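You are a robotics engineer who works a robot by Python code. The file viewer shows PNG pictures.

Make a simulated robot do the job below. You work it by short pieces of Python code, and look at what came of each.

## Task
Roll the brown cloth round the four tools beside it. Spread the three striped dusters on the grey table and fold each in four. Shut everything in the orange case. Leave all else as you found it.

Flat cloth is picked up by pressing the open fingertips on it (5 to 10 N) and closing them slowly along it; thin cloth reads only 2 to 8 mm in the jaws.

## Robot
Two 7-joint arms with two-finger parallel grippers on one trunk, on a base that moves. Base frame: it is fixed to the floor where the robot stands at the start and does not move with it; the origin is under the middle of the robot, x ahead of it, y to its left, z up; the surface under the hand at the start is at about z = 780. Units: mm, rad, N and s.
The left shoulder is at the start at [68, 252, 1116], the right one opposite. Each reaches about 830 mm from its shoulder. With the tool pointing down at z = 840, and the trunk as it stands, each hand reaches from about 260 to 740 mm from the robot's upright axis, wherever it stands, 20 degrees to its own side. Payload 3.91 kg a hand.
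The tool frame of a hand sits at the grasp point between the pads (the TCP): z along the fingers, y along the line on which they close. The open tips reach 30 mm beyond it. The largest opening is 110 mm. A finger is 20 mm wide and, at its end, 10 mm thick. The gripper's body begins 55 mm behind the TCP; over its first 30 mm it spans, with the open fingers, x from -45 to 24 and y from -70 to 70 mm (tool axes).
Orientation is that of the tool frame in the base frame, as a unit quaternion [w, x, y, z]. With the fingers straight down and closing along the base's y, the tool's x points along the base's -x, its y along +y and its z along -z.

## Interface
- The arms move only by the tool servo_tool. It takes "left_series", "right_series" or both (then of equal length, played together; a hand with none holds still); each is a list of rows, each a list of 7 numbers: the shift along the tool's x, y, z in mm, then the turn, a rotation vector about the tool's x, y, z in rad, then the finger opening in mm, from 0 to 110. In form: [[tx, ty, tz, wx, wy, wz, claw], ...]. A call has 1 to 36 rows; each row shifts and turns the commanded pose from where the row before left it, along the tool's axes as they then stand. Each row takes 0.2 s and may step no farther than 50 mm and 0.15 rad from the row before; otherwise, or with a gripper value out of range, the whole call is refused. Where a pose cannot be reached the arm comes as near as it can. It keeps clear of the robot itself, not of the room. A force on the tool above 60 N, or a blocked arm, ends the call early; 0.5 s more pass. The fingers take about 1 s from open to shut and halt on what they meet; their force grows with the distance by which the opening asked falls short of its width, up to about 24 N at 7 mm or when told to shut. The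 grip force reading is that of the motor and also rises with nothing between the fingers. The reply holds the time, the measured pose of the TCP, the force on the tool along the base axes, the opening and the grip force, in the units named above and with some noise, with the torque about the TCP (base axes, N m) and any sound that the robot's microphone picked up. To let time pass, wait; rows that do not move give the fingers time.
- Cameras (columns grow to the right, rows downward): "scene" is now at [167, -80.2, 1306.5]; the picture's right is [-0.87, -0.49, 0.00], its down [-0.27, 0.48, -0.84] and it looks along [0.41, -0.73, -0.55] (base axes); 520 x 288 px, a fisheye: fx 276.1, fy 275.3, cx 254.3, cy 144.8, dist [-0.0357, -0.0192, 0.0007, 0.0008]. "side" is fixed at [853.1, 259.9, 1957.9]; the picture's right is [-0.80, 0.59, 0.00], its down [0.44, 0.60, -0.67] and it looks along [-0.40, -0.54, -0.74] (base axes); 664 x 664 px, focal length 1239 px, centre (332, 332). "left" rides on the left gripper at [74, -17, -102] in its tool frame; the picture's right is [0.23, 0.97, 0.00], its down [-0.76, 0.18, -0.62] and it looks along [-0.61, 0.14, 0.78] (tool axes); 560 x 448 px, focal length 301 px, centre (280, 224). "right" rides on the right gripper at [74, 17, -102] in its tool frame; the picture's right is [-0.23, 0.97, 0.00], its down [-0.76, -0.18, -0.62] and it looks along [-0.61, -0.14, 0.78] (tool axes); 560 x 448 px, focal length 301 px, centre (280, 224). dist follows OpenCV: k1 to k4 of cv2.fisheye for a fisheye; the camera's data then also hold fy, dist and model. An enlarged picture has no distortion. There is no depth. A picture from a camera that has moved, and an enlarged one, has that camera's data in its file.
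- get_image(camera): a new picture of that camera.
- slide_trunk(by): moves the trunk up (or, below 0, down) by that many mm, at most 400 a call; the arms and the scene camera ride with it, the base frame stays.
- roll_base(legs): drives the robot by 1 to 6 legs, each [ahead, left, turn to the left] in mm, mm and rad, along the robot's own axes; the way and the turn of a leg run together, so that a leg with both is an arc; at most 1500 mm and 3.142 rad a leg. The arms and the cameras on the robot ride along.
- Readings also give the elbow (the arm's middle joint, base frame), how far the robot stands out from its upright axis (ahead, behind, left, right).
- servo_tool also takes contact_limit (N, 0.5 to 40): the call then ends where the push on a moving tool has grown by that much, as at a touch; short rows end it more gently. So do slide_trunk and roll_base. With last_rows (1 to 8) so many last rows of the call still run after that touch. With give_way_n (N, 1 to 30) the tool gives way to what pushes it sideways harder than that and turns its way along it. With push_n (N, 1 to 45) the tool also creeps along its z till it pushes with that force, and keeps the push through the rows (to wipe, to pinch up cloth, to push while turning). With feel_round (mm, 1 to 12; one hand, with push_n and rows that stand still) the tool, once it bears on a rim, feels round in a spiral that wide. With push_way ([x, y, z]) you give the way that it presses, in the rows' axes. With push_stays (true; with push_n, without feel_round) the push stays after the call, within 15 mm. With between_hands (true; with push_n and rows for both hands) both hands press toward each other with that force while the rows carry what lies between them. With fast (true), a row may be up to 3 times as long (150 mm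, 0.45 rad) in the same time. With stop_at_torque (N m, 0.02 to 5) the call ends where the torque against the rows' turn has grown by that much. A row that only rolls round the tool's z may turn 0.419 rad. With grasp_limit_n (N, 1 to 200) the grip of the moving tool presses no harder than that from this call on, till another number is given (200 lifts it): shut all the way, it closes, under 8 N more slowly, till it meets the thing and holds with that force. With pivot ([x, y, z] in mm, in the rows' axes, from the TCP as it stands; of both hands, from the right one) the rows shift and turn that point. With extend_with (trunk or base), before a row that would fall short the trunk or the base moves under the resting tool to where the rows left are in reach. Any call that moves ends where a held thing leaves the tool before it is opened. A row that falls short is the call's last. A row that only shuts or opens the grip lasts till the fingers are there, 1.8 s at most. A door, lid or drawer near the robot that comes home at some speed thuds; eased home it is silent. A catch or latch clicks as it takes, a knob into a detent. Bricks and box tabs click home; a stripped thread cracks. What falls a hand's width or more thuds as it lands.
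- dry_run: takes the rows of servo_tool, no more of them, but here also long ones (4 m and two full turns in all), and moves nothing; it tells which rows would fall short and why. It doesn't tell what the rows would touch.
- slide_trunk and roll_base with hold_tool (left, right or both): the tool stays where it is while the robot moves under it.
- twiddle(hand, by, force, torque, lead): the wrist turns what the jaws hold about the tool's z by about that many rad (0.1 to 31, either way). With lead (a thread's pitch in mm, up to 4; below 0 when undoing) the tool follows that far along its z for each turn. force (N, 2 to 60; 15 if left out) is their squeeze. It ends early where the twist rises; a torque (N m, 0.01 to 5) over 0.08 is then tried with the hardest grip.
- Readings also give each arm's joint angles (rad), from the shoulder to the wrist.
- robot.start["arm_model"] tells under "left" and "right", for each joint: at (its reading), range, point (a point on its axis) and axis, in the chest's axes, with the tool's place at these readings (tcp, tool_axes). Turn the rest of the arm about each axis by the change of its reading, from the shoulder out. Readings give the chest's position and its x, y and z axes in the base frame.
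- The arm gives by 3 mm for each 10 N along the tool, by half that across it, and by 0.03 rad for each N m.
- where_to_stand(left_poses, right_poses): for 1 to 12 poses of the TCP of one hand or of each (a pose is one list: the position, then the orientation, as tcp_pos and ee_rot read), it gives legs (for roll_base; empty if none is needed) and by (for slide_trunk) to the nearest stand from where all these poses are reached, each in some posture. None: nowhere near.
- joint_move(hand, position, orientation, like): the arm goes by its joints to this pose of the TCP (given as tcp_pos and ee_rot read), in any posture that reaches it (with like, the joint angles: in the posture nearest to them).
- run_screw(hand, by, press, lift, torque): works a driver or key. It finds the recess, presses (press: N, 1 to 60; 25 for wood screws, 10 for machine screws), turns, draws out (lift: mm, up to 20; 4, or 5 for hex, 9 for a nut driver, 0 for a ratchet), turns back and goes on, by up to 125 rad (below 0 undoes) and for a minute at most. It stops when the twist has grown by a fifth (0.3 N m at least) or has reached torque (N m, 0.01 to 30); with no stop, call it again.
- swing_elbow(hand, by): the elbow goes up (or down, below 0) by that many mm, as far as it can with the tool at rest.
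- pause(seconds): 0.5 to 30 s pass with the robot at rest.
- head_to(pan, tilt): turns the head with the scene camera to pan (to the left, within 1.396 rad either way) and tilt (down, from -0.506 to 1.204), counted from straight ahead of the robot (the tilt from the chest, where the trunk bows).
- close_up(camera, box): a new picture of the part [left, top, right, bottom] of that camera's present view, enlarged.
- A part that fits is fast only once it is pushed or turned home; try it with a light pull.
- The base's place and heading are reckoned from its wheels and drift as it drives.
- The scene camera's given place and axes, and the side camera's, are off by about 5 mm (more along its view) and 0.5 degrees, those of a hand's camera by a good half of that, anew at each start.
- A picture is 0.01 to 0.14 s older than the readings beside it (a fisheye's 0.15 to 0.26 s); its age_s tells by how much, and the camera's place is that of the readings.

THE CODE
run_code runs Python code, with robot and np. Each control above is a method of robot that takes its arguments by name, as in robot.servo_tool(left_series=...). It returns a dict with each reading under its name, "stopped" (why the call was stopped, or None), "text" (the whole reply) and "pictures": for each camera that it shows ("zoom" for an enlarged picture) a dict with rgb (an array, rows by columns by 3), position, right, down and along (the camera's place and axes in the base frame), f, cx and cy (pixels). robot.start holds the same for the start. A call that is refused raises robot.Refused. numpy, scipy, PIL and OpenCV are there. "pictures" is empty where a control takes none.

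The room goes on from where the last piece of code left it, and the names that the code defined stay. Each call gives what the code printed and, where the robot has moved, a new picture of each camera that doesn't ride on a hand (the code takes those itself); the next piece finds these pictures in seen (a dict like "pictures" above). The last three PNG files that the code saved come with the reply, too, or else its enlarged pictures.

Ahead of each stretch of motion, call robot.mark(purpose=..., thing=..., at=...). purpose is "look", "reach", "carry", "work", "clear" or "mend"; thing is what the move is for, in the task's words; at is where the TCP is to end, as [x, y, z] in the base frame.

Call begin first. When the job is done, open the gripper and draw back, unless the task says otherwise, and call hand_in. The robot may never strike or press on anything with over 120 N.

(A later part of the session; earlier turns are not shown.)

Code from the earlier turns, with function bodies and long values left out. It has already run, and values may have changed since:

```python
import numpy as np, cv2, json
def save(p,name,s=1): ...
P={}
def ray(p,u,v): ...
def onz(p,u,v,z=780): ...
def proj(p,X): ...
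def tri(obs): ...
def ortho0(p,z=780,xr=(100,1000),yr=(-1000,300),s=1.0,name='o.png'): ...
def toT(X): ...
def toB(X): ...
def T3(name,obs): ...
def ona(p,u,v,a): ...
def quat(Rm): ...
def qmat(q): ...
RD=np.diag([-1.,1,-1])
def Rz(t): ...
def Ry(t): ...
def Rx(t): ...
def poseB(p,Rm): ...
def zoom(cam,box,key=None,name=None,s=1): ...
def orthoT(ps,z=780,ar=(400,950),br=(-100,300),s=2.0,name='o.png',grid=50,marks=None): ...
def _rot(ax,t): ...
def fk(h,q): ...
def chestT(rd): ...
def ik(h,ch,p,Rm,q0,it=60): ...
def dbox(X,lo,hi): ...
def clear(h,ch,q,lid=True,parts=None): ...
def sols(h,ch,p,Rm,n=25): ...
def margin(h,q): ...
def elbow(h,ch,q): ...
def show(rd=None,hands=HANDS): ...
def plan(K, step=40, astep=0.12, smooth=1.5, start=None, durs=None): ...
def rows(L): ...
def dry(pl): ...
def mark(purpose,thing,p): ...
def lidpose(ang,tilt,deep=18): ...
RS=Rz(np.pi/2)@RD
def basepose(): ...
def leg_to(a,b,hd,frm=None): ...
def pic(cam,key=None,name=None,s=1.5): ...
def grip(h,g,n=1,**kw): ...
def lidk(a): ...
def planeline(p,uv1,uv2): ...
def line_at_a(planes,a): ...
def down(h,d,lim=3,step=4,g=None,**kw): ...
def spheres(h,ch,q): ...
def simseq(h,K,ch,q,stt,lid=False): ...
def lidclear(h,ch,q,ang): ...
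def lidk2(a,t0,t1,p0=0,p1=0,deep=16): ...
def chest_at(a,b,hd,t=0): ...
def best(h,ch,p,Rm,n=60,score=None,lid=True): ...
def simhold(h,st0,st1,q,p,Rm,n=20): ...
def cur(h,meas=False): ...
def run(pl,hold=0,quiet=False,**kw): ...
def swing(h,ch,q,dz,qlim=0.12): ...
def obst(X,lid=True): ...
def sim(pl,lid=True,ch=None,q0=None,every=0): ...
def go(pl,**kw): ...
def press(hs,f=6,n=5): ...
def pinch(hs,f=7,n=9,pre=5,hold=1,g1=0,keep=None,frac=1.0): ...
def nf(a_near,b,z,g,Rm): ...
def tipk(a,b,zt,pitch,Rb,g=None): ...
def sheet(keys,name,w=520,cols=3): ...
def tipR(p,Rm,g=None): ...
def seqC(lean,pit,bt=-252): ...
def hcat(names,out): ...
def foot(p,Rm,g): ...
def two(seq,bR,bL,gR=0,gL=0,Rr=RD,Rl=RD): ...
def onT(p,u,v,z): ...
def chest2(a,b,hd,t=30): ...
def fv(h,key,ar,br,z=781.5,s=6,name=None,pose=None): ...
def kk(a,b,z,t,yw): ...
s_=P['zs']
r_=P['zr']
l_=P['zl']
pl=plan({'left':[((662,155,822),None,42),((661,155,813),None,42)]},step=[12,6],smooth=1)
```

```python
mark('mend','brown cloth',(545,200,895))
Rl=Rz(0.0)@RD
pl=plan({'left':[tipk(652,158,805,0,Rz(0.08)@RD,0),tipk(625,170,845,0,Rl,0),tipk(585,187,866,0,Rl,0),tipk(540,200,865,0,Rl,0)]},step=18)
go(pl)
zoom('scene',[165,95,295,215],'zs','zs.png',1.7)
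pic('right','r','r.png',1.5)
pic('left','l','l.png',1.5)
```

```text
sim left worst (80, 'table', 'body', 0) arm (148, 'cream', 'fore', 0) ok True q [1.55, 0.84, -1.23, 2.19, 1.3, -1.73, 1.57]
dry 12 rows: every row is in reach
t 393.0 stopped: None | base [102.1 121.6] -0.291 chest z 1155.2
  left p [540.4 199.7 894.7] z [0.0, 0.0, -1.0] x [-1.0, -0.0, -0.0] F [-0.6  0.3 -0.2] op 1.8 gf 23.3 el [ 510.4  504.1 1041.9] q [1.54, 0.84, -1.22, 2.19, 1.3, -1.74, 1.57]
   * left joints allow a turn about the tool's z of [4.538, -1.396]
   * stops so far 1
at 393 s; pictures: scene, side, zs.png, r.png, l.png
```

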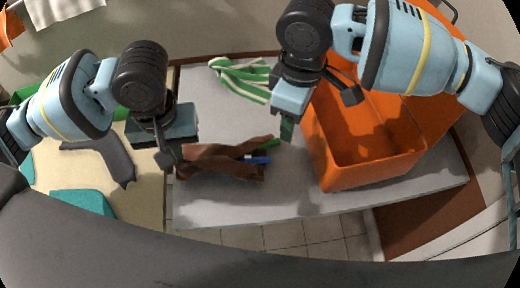

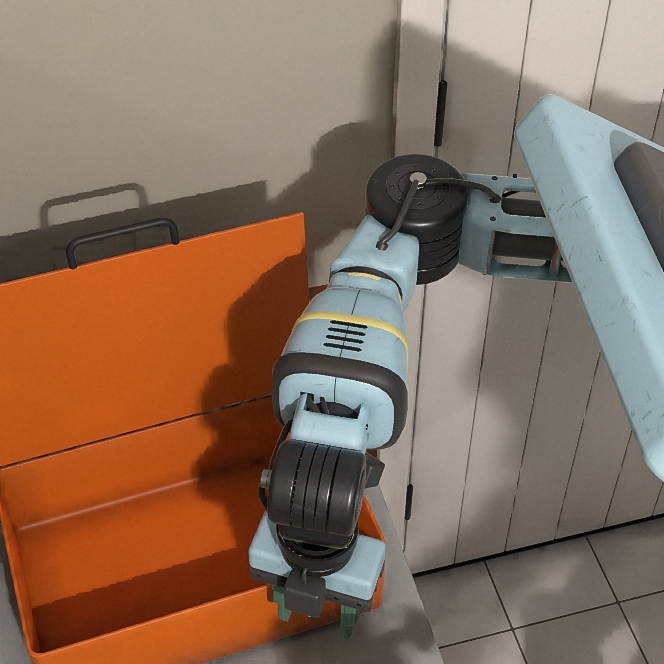

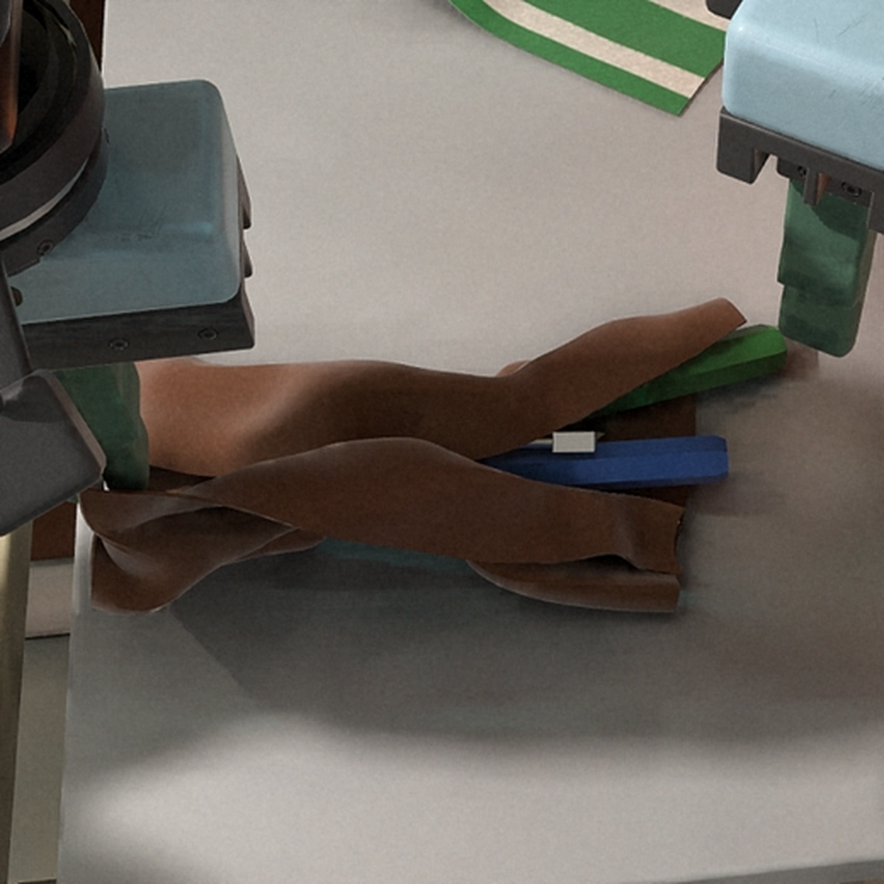

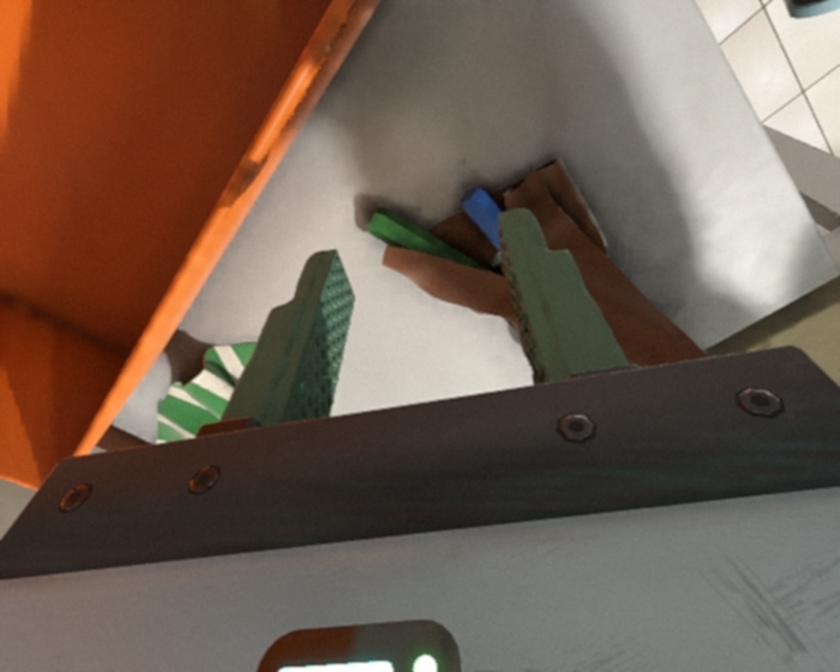

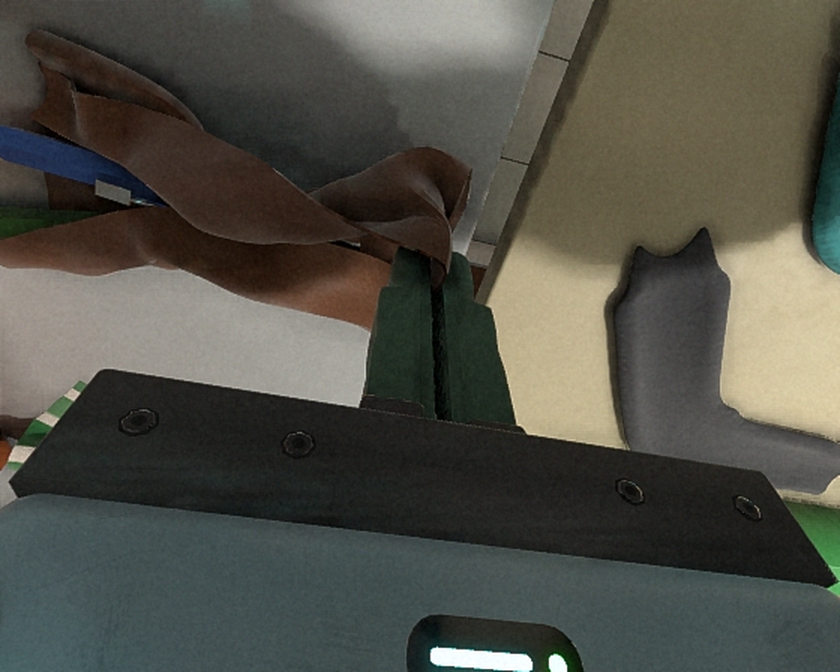

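```python
mark('mend','brown cloth',(455,205,826))
pl=plan({'left':[tipk(500,204,848,0,RD,0),tipk(470,205,820,0,RD,0),tipk(455,205,796,0,RD,0)]},step=18)
go(pl)
zoom('scene',[160,100,295,235],'zs','zs.png',1.7)
pic('right','r','r.png',1.5)
pic('left','l','l.png',1.5)
```

```text
sim left worst (100, 'table', 'body', 8) arm (153, 'cream', 'elbow', 8) ok True q [1.36, 0.84, -1.36, 2.38, 1.05, -1.67, 1.76]
dry 8 rows: every row is in reach
t 395.1 stopped: None | base [102.1 121.6] -0.291 chest z 1154.6
  left p [454.7 204.6 825.8] z [-0.0, -0.0, -1.0] x [-1.0, -0.0, 0.0] F [-0.4  0.2 -0.2] op 1.8 gf 23.4 el [ 487.3  511.3 1001. ] q [1.36, 0.84, -1.37, 2.38, 1.06, -1.66, 1.76]
   * left joints allow a turn about the tool's z of [5.061, -1.396]
   * stops so far 1
at 395 s; pictures: scene, side, zs.png, r.png, l.png
```

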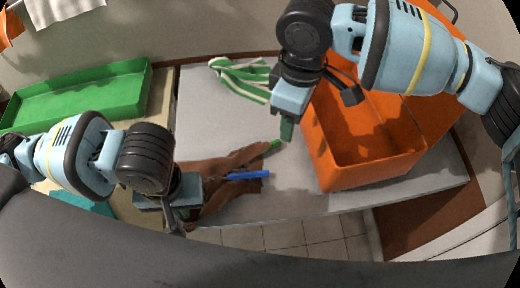

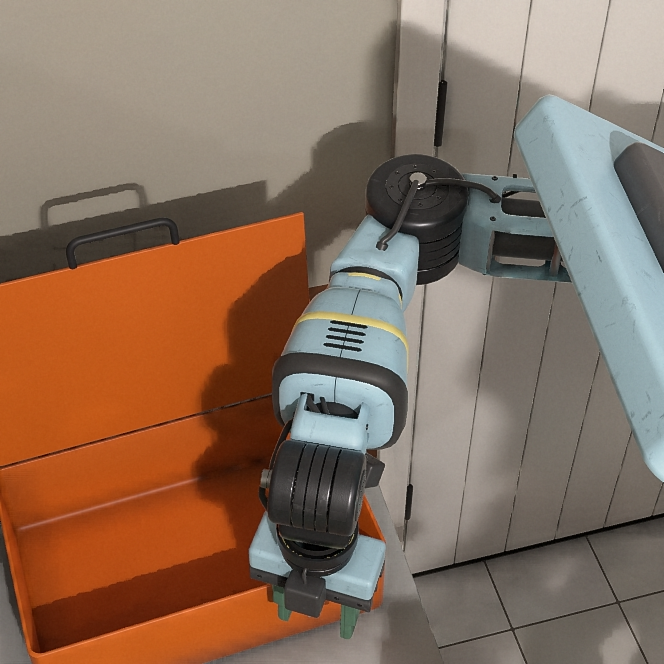

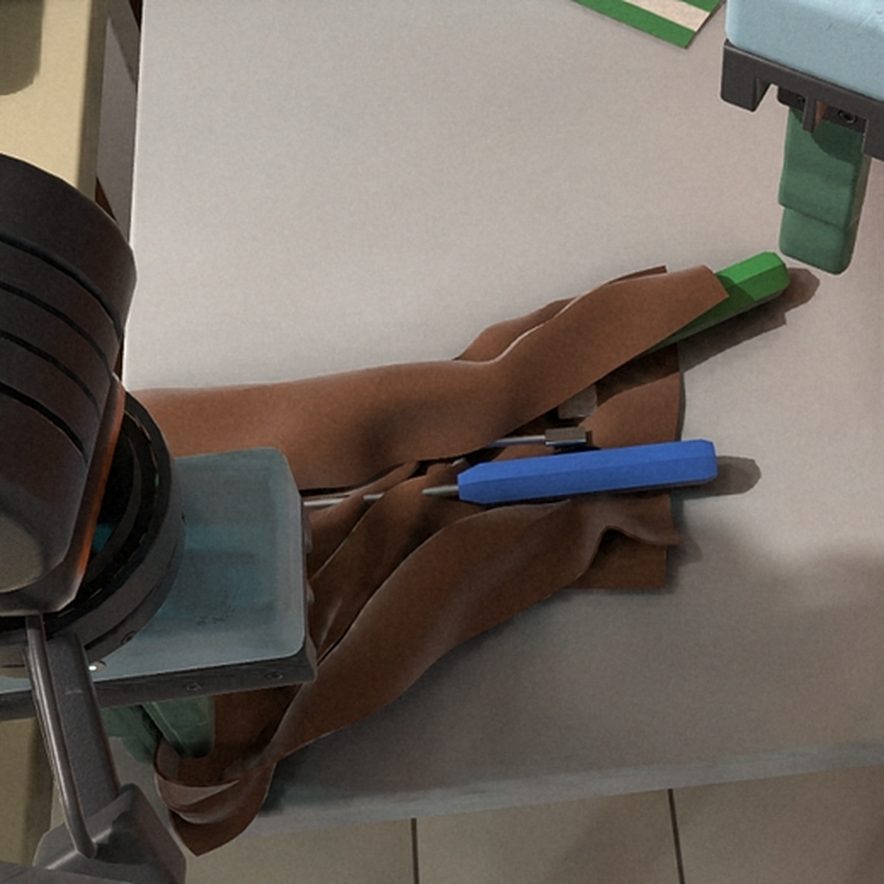

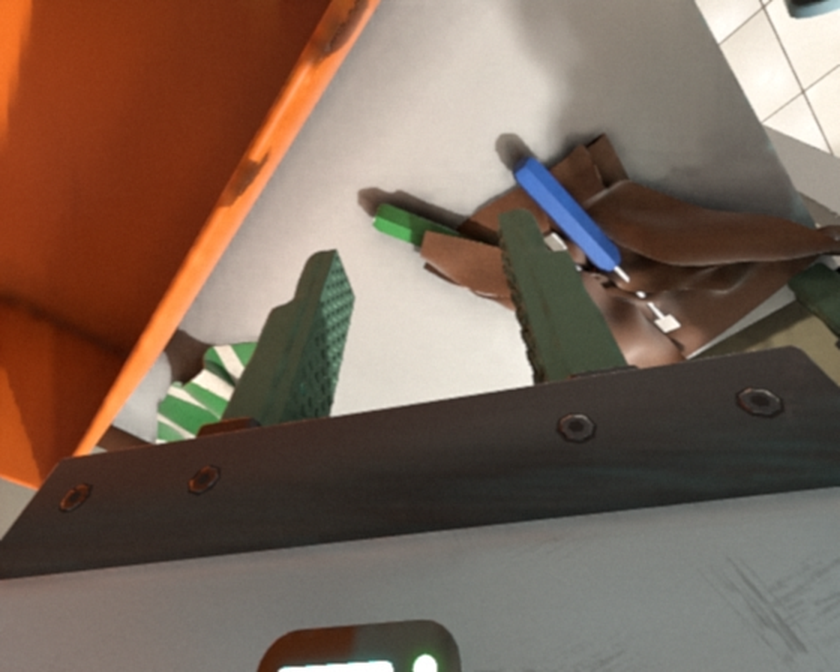

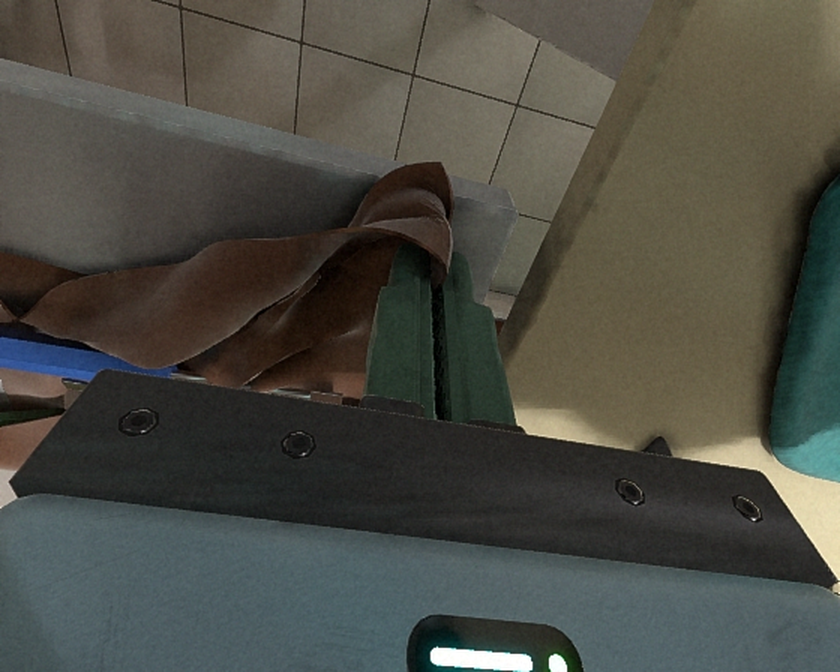

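```python
zoom('scene',[200,135,285,200],'zs','zs.png',2)
zoom('right',[320,80,500,260],'zr','zr.png',2)
orthoT(P['zs'],z=790,ar=(480,650),br=(-40,170),s=4.5,name='o.png',grid=20);
```

```text
at 395 s; pictures: zs.png, zr.png, o.png
```

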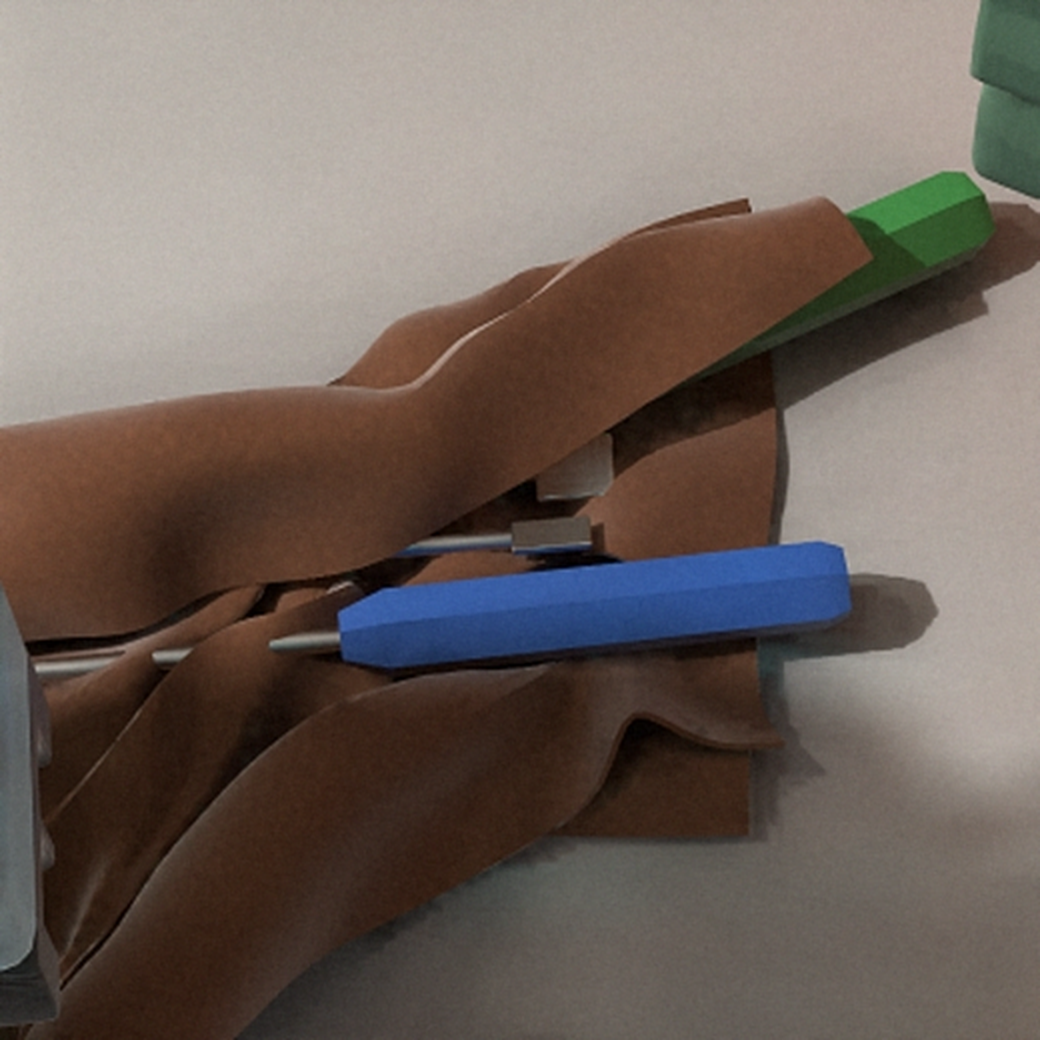

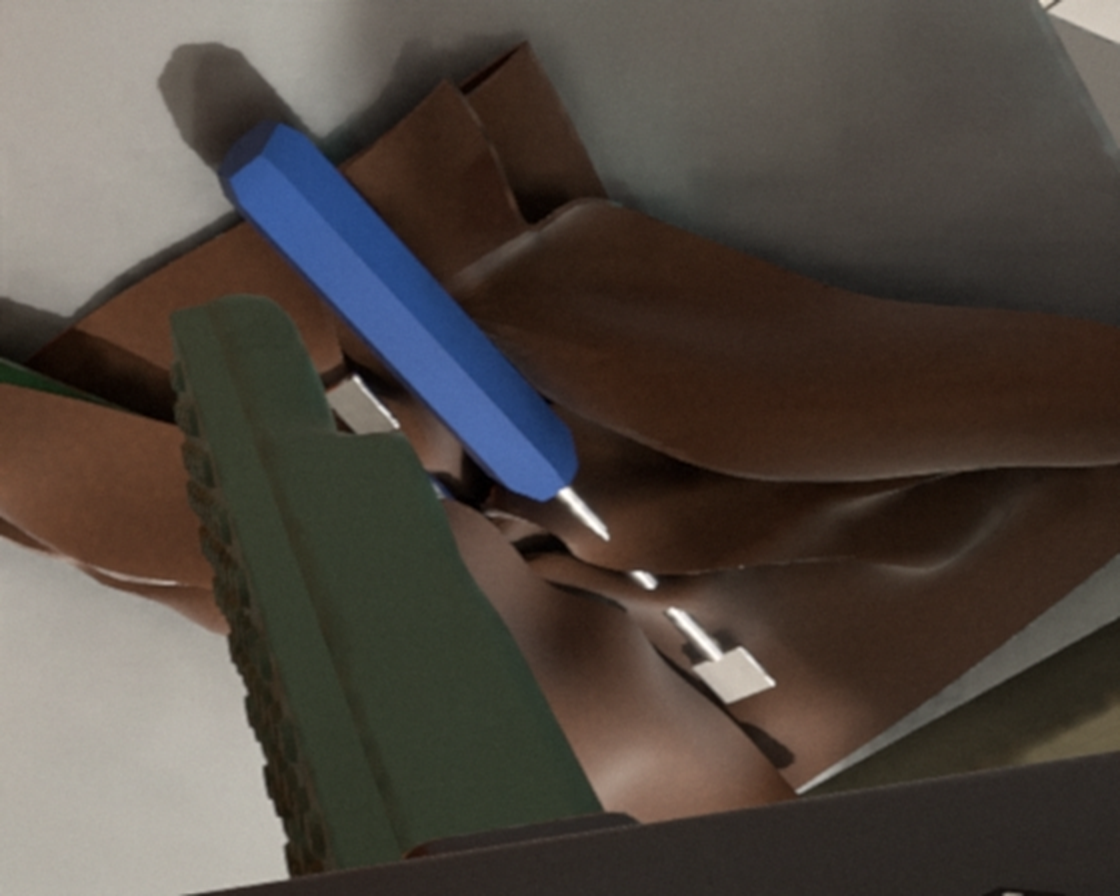

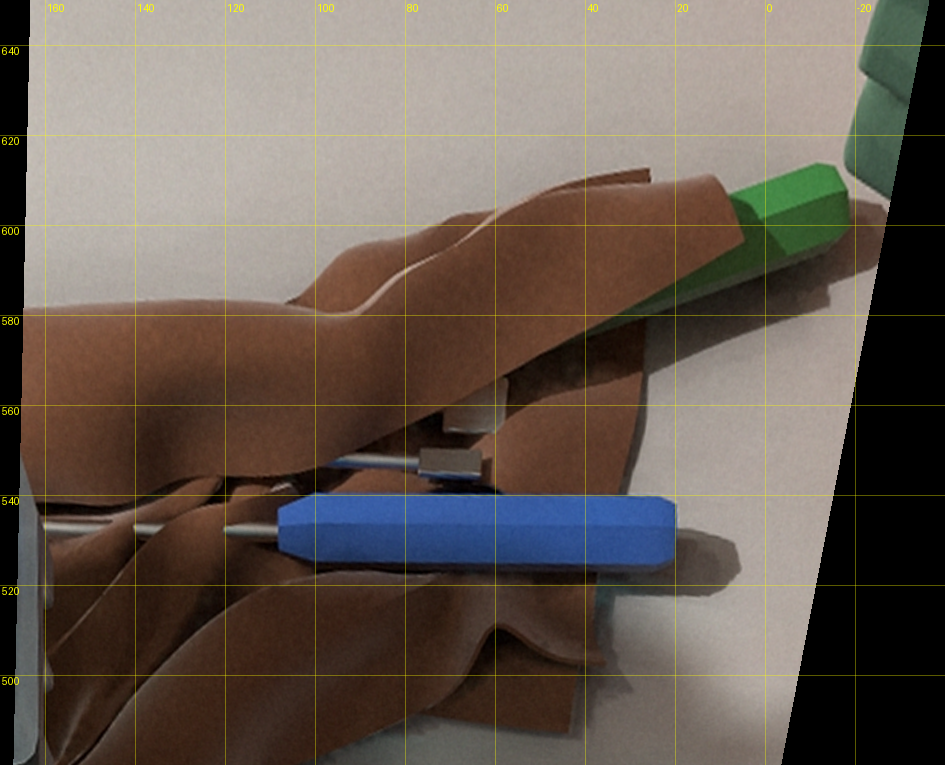

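```python
s_=P['zs'];r_=P['zr']
T3('blue neck',[(s_,340/2,640/2),(r_,560/2,490/2)])
T3('blue butt',[(s_,848/2,590/2),(r_,252/2,155/2)])
T3('pierce1',[(s_,270/2,646/2),(r_,607/2,538/2)])
T3('Rcorner',[(s_,781/2,742/2),(r_,447/2,80/2)])
T3('Rfold',[(s_,749/2,835/2),(r_,526/2,43/2)])
T3('kink',[(s_,635/2,716/2),(r_,532/2,226/2)])
print(onT(r_,735/2,675/2,790),onT(r_,735/2,675/2,797))
```

```text
blue neck [526.4 107.3 798.2] [1.1 1.1]
blue butt [525.7  20.3 796.1] [1. 1.]
pierce1 [525.3 119.1 802. ] [0.7 0.7]
Rcorner [499.   35.  794.5] [2.2 2.2]
Rfold [486.9  42.3 787. ] [1.6 1.6]
kink [502.9  59.2 803.4] [1.9 1.9]
[526.  176.8 790. ] [525.4 169.8 797. ]
at 395 s; pictures: none, as the robot has not moved
```

```python
mark('mend','blue tool',(526,31,821))
pl=plan({'right':[((535,20,890),Rz(-0.15)@RS,36),((526,31,850),RS,32)]},step=30)
go(pl)
pic('right','r','r.png',1.5)
fv('right','r',(470,580),(-20,110),z=797,s=7,name='o.png');
```

```text
sim right worst (46, 'caseL', 'cam', 7) arm (50, 'lid', 'elbow', 1) ok True q [1.92, 0.13, -1.77, 1.64, 1.45, -1.37, -0.33]
dry 7 rows: every row is in reach
t 397.0 stopped: None | base [102.1 121.6] -0.291 chest z 1155.6
  right p [525.9  30.9 850.3] z [-0.0, -0.0, -1.0] x [-0.0, -1.0, 0.0] F [-0.5  0.1 -0.4] op 32.7 gf 0.1 el [ 399.2 -243.1 1104.1] q [1.91, 0.13, -1.76, 1.64, 1.44, -1.37, -0.33]
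   * right joints allow a turn about the tool's z of [3.316, -2.618]
   * stops so far 1
at 397 s; pictures: scene, side, r.png, o.png
```

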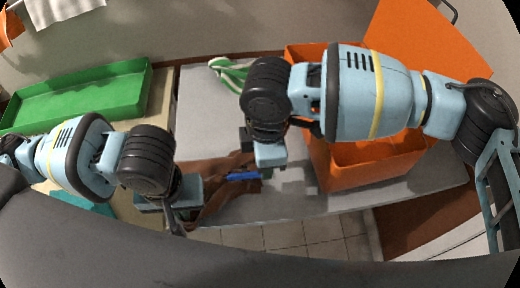

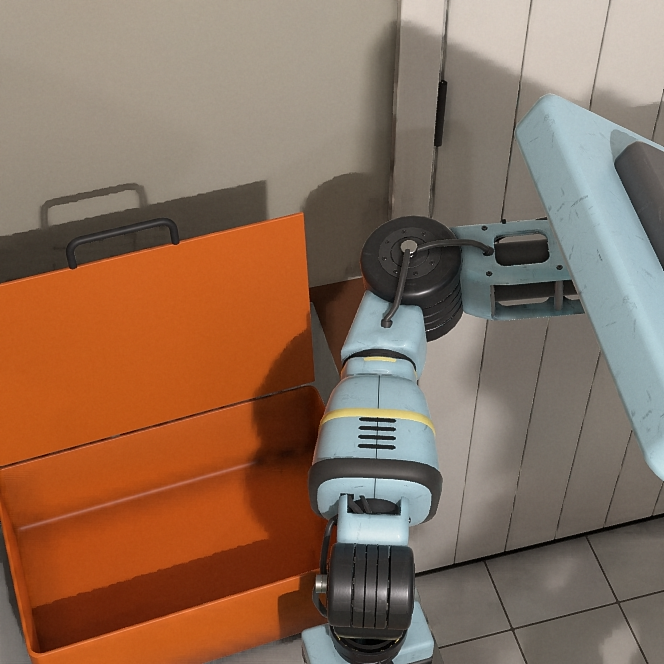

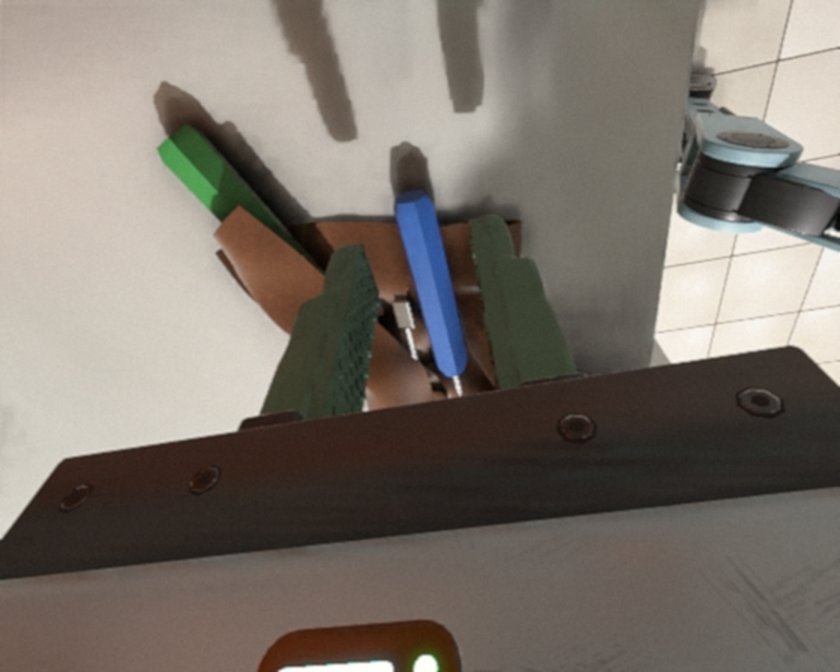

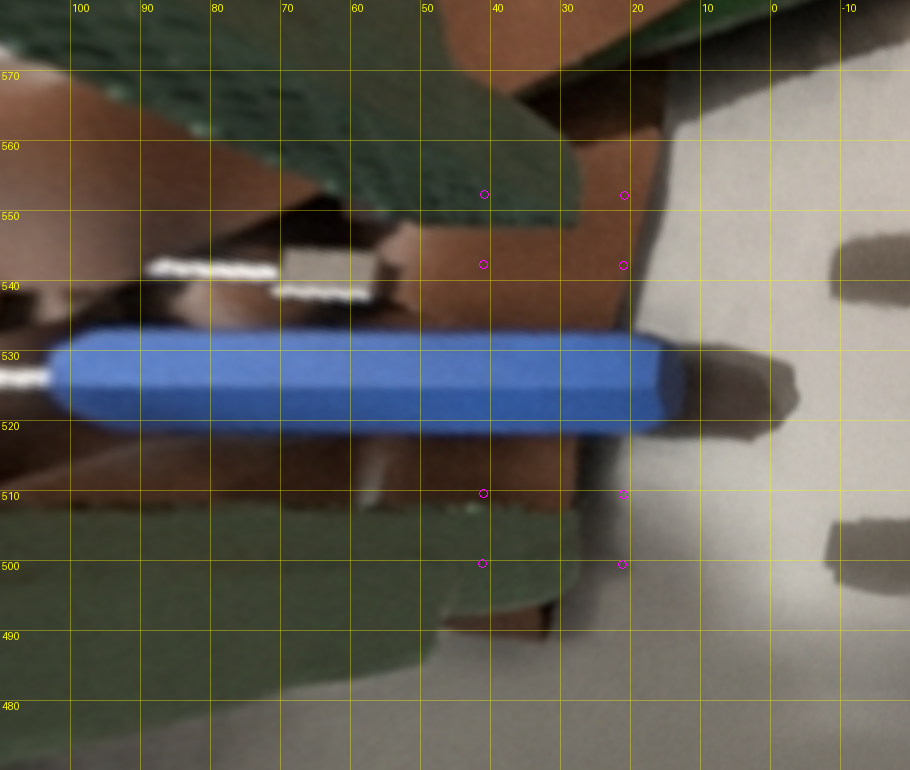

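```python
mark('mend','blue tool',(526,27,821))
run(plan({'right':[((526,27,832),None,25),((526,27,821),None,25)]},step=[12,7],smooth=1),quiet=True)
grip('right',0)
mark('mend','blue tool',(526,0,845))
run(plan({'right':[((526,24,835),None,0),((526,2,846),None,0)]},step=7,smooth=1),hold=2)
zoom('scene',[170,110,295,225],'zs','zs.png',1.7)
pic('right','r','r.png',1.5)
pic('left','l','l.png',1.5)
```

```text
t 399.0 stopped: None | base [102.1 121.6] -0.291 chest z 1155.5
  right p [526.2  26.9 820.6] z [-0.0, -0.0, -1.0] x [-0.0, -1.0, 0.0] F [-0.3  0.3 -0.5] op 14.5 gf 24.0 el [ 397.  -242.9 1087. ] q [1.86, 0.13, -1.79, 1.61, 1.4, -1.34, -0.35]
   * left_mean force [-0.23, 0.36, -0.13]
   * right_mean force [-0.19, 0.36, -0.53]
   * right joints allow a turn about the tool's z of [3.665, -2.618]
   * stops so far 1
t 400.9 stopped: None | base [102.1 121.6] -0.291 chest z 1154.5
  right p [526.5   1.9 845.9] z [-0.0, -0.0, -1.0] x [-0.0, -1.0, 0.0] F [-0.6  0.3 -1.1] op 14.5 gf 24.1 el [ 391.  -266.4 1104.9] q [1.92, 0.21, -1.78, 1.68, 1.44, -1.36, -0.37]
   * left_mean force [-0.27, 0.03, -0.19]
   * right_mean force [-0.46, 0.59, -1.11]
   * right joints allow a turn about the tool's z of [3.665, -2.618]
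   * stops so far 1
at 402 s; pictures: scene, side, zs.png, r.png, l.png
```

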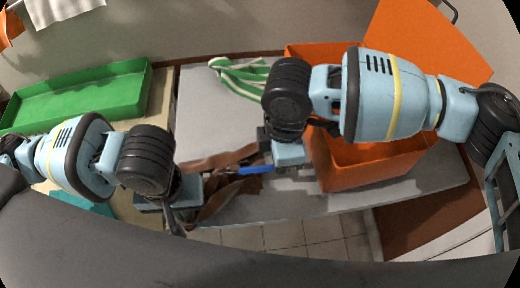

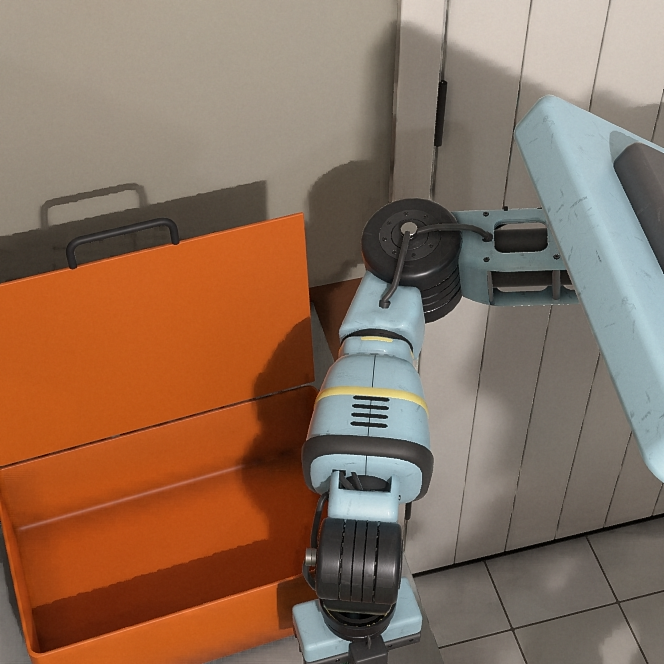

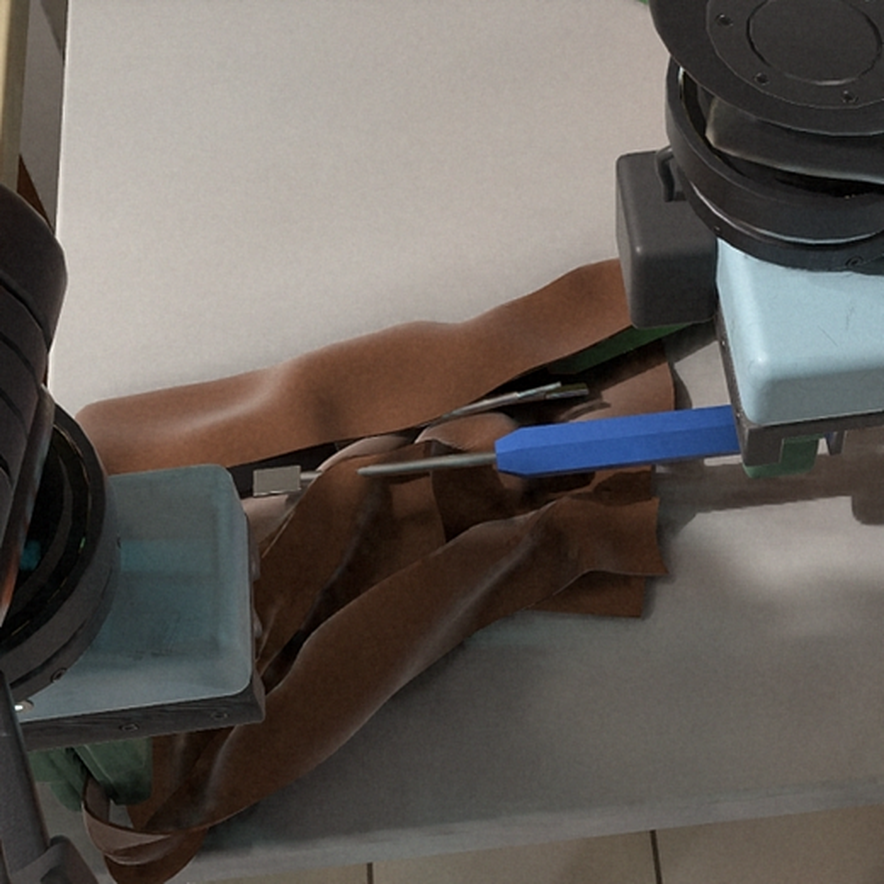

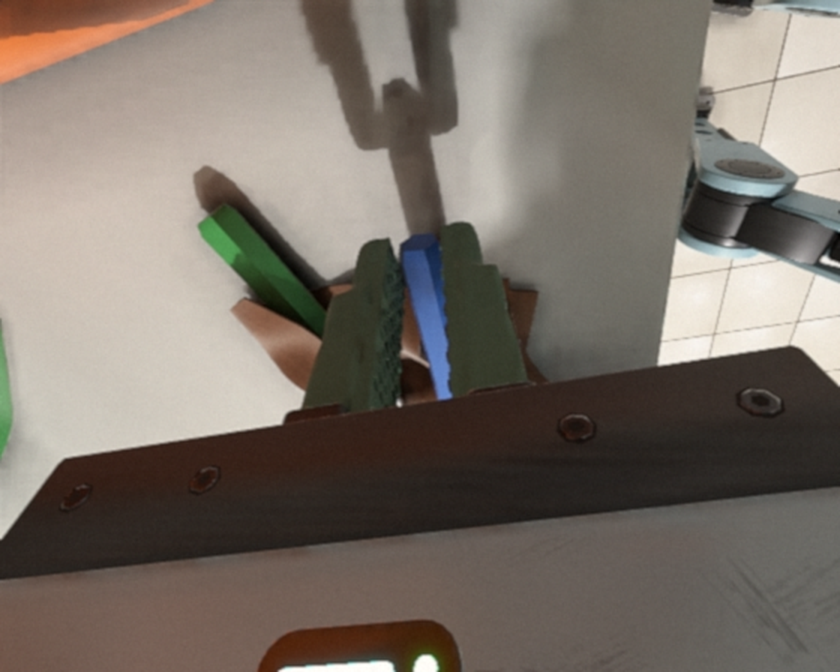

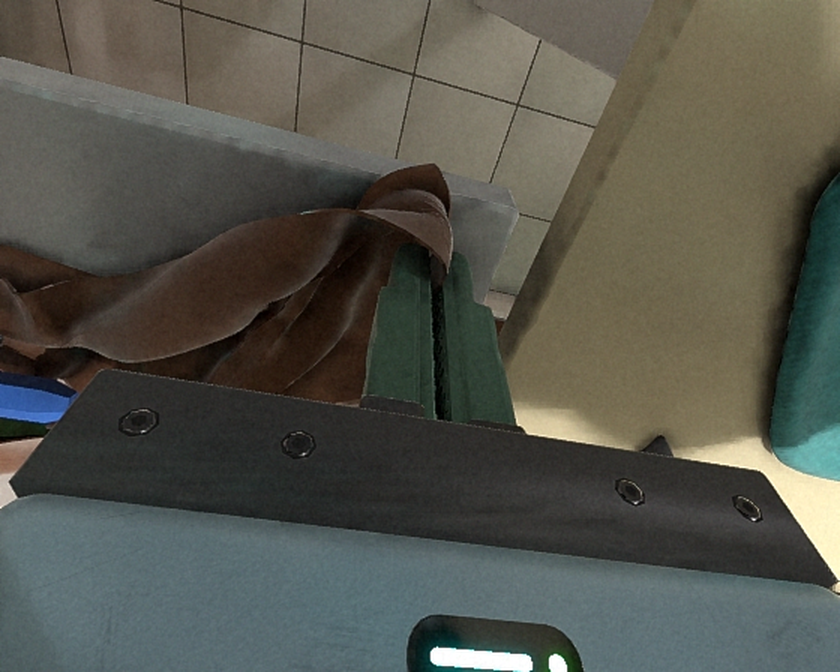

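```python
mark('mend','blue tool',(528,-42,850))
pl=plan({'right':[((528,-42,850),None,0)]},step=6,smooth=1)
go(pl,contact_limit=6)
zoom('scene',[170,110,295,225],'zs','zs.png',1.7)
pic('left','l','l.png',1.5)
```

```text
sim right worst (17, 'caseL', 'body', 9) arm (48, 'lid', 'elbow', 3) ok True q [1.93, 0.32, -1.78, 1.72, 1.45, -1.35, -0.43]
dry 9 rows: every row is in reach
t 404.6 stopped: None | base [102.1 121.6] -0.291 chest z 1154.5
  right p [527.3 -41.3 849.5] z [-0.0, 0.0, -1.0] x [0.0, -1.0, -0.0] F [-1.4  1.9 -1.1] op 14.5 gf 24.0 el [ 373.8 -299.9 1108. ] q [1.92, 0.32, -1.77, 1.73, 1.44, -1.36, -0.44]
   * right joints allow a turn about the tool's z of [3.491, -2.443]
   * stops so far 1
at 405 s; pictures: scene, side, zs.png, l.png
```

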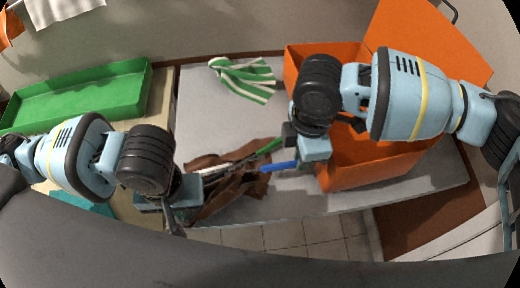

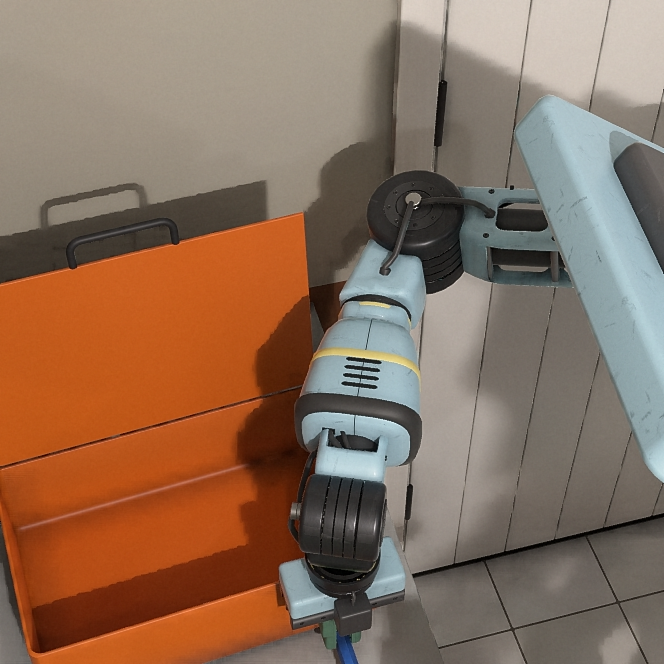

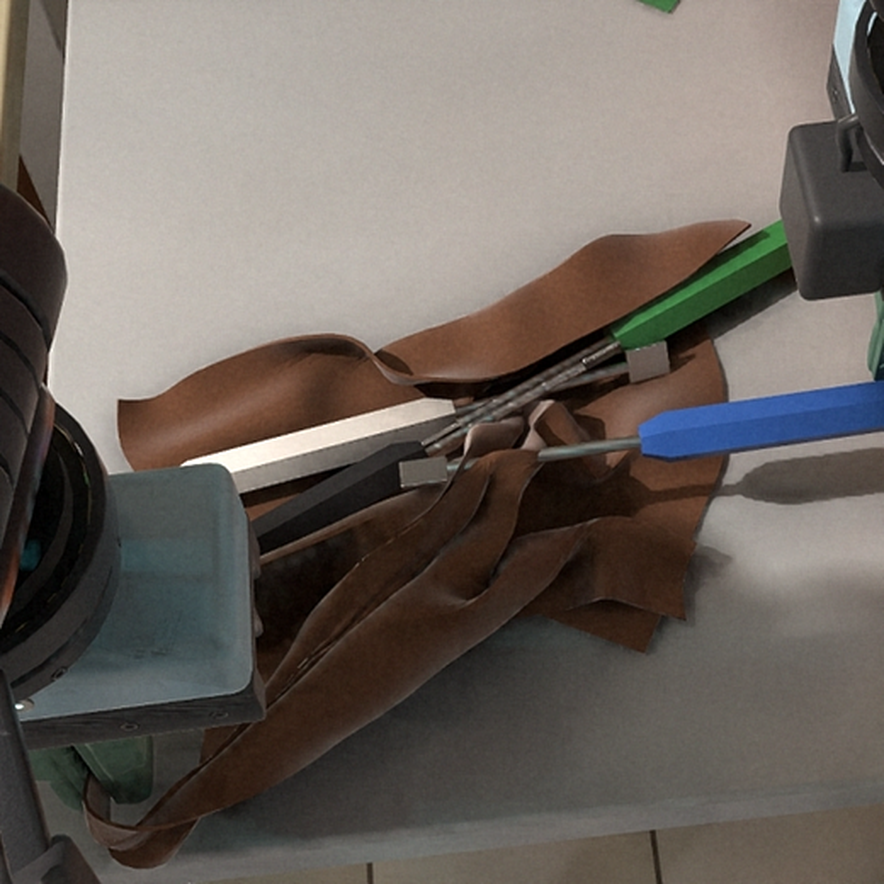

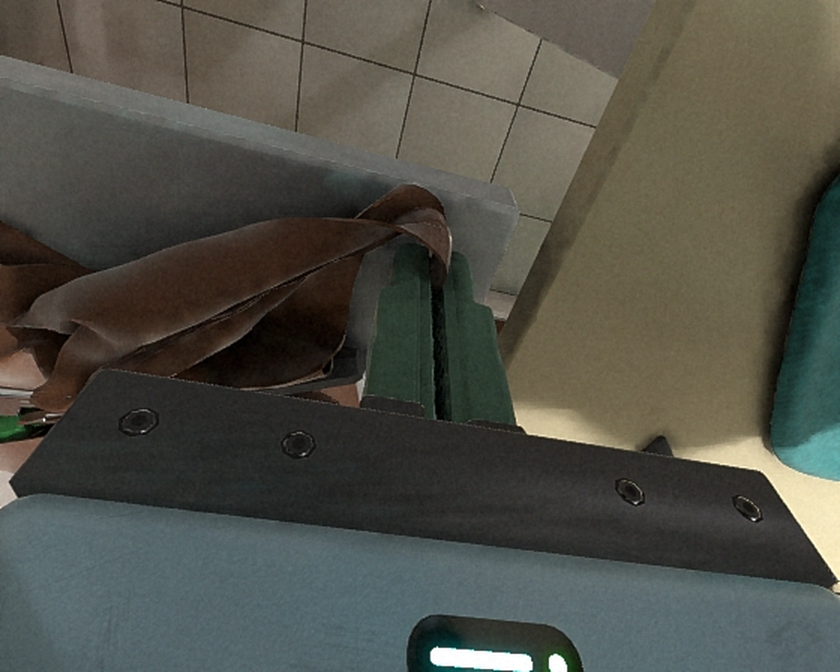

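```python
Q=np.array([527,85.])
def rk(yw,r,z): return ((Q[0]+r*np.sin(yw),Q[1]-r*np.cos(yw),z),Rz(yw)@RS,0)
mark('mend','blue tool',(588,-41,856))
pl=plan({'right':[rk(0.22,126,855),rk(0.45,127,856),rk(0.45,140,856)],'left':[tipk(457,207,800,0,RD,0),tipk(459,210,804,0,RD,0),tipk(452,226,808,0,RD,0)]},step=[10,10,5],smooth=1)
go(pl,contact_limit=8)
zoom('scene',[170,110,295,225],'zs','zs.png',1.7)
pic('left','l','l.png',1.5)
```

```text
sim right worst (17, 'caseL', 'body', 0) arm (48, 'lid', 'elbow', 2) ok True q [1.94, 0.22, -1.75, 1.45, 1.51, -1.36, -1.06]
 sim left worst (100, 'cream', 'body', 0) arm (154, 'cream', 'elbow', 0) ok True q [1.37, 0.92, -1.35, 2.44, 1.09, -1.66, 1.75]
dry 11 rows: every row is in reach
t 409.1 stopped: stopped in row 11 (right hand): the force on the tool changed by as much as was asked; the commanded pose now lies on the row's line, as far along as the tool got | base [102.1 121.6] -0.291 chest z 1154.9
  right p [584.9 -32.6 856.3] z [-0.0, 0.02, -1.0] x [0.44, -0.9, -0.01] F [-2.2  2.9 -1.2] op 14.5 gf 24.3 el [ 391.1 -266.4 1110.1] q [1.93, 0.21, -1.75, 1.46, 1.51, -1.36, -1.06]
  left p [454.4 220.1 837.2] z [-0.0, -0.01, -1.0] x [-1.0, -0.0, 0.0] F [ 1.5 -2.4 -0.4] op 2.1 gf 23.3 el [ 480.5  529.  1012. ] q [1.37, 0.9, -1.34, 2.42, 1.09, -1.66, 1.74]
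   * left joints allow a turn about the tool's z of [4.887, -1.396]
   * right joints allow a turn about the tool's z of [4.014, -1.92]
   * stops so far 1
   * stopped in row 11 (right hand) the force on the tool changed by as much as was asked; the commanded pose now lies on the row's line, as far along as the tool got
at 410 s; pictures: scene, side, zs.png, l.png
```

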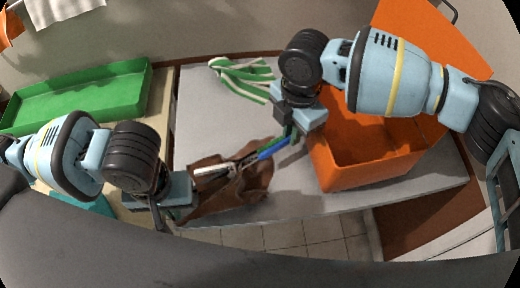

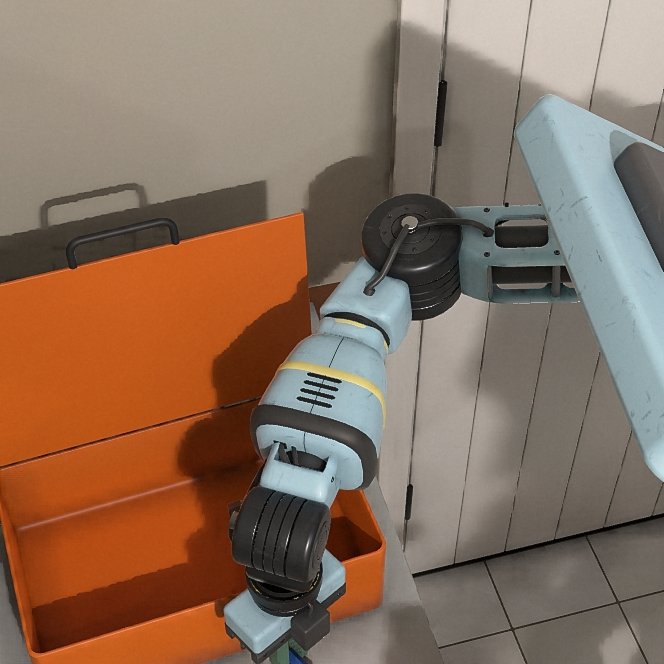

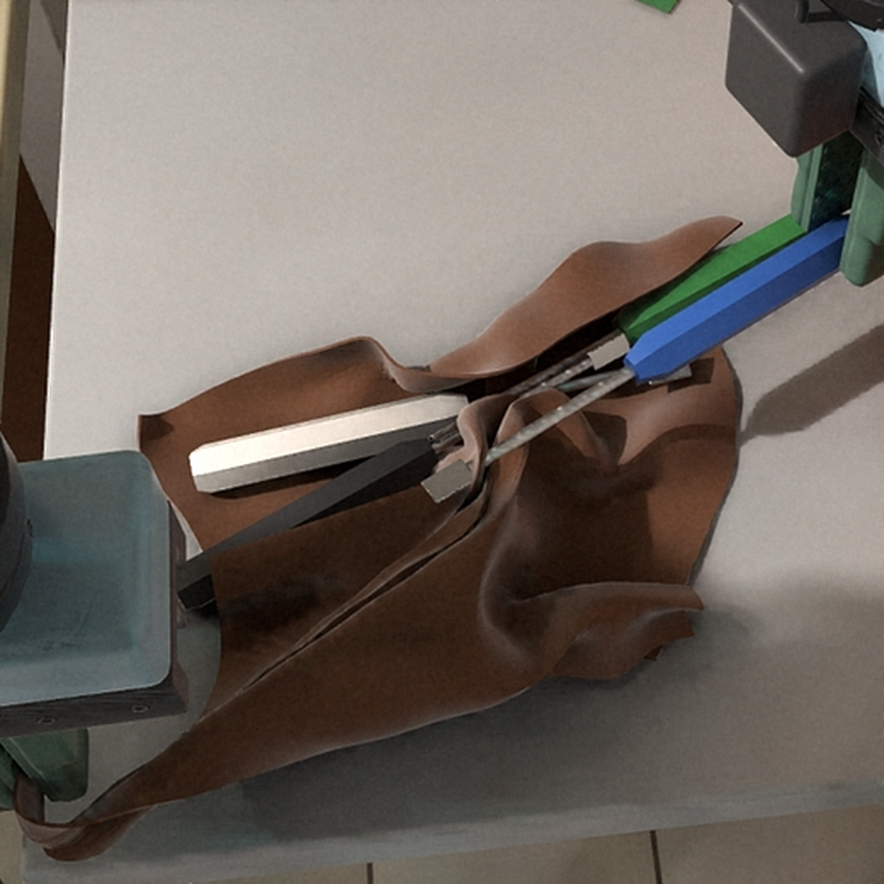

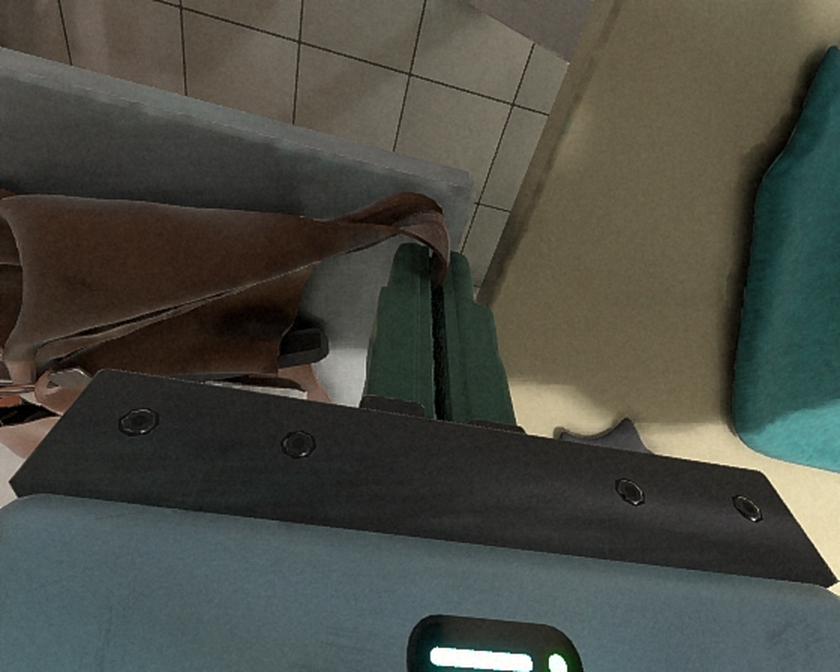

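```python
zoom('scene',[218,155,258,190],'zs','zs.png',1.7)
zoom('left',[0,190,110,290],'zl','zl.png',1.6)
pic('right','r','r.png',1.5)
```

```text
at 410 s; pictures: zs.png, zl.png, r.png
```

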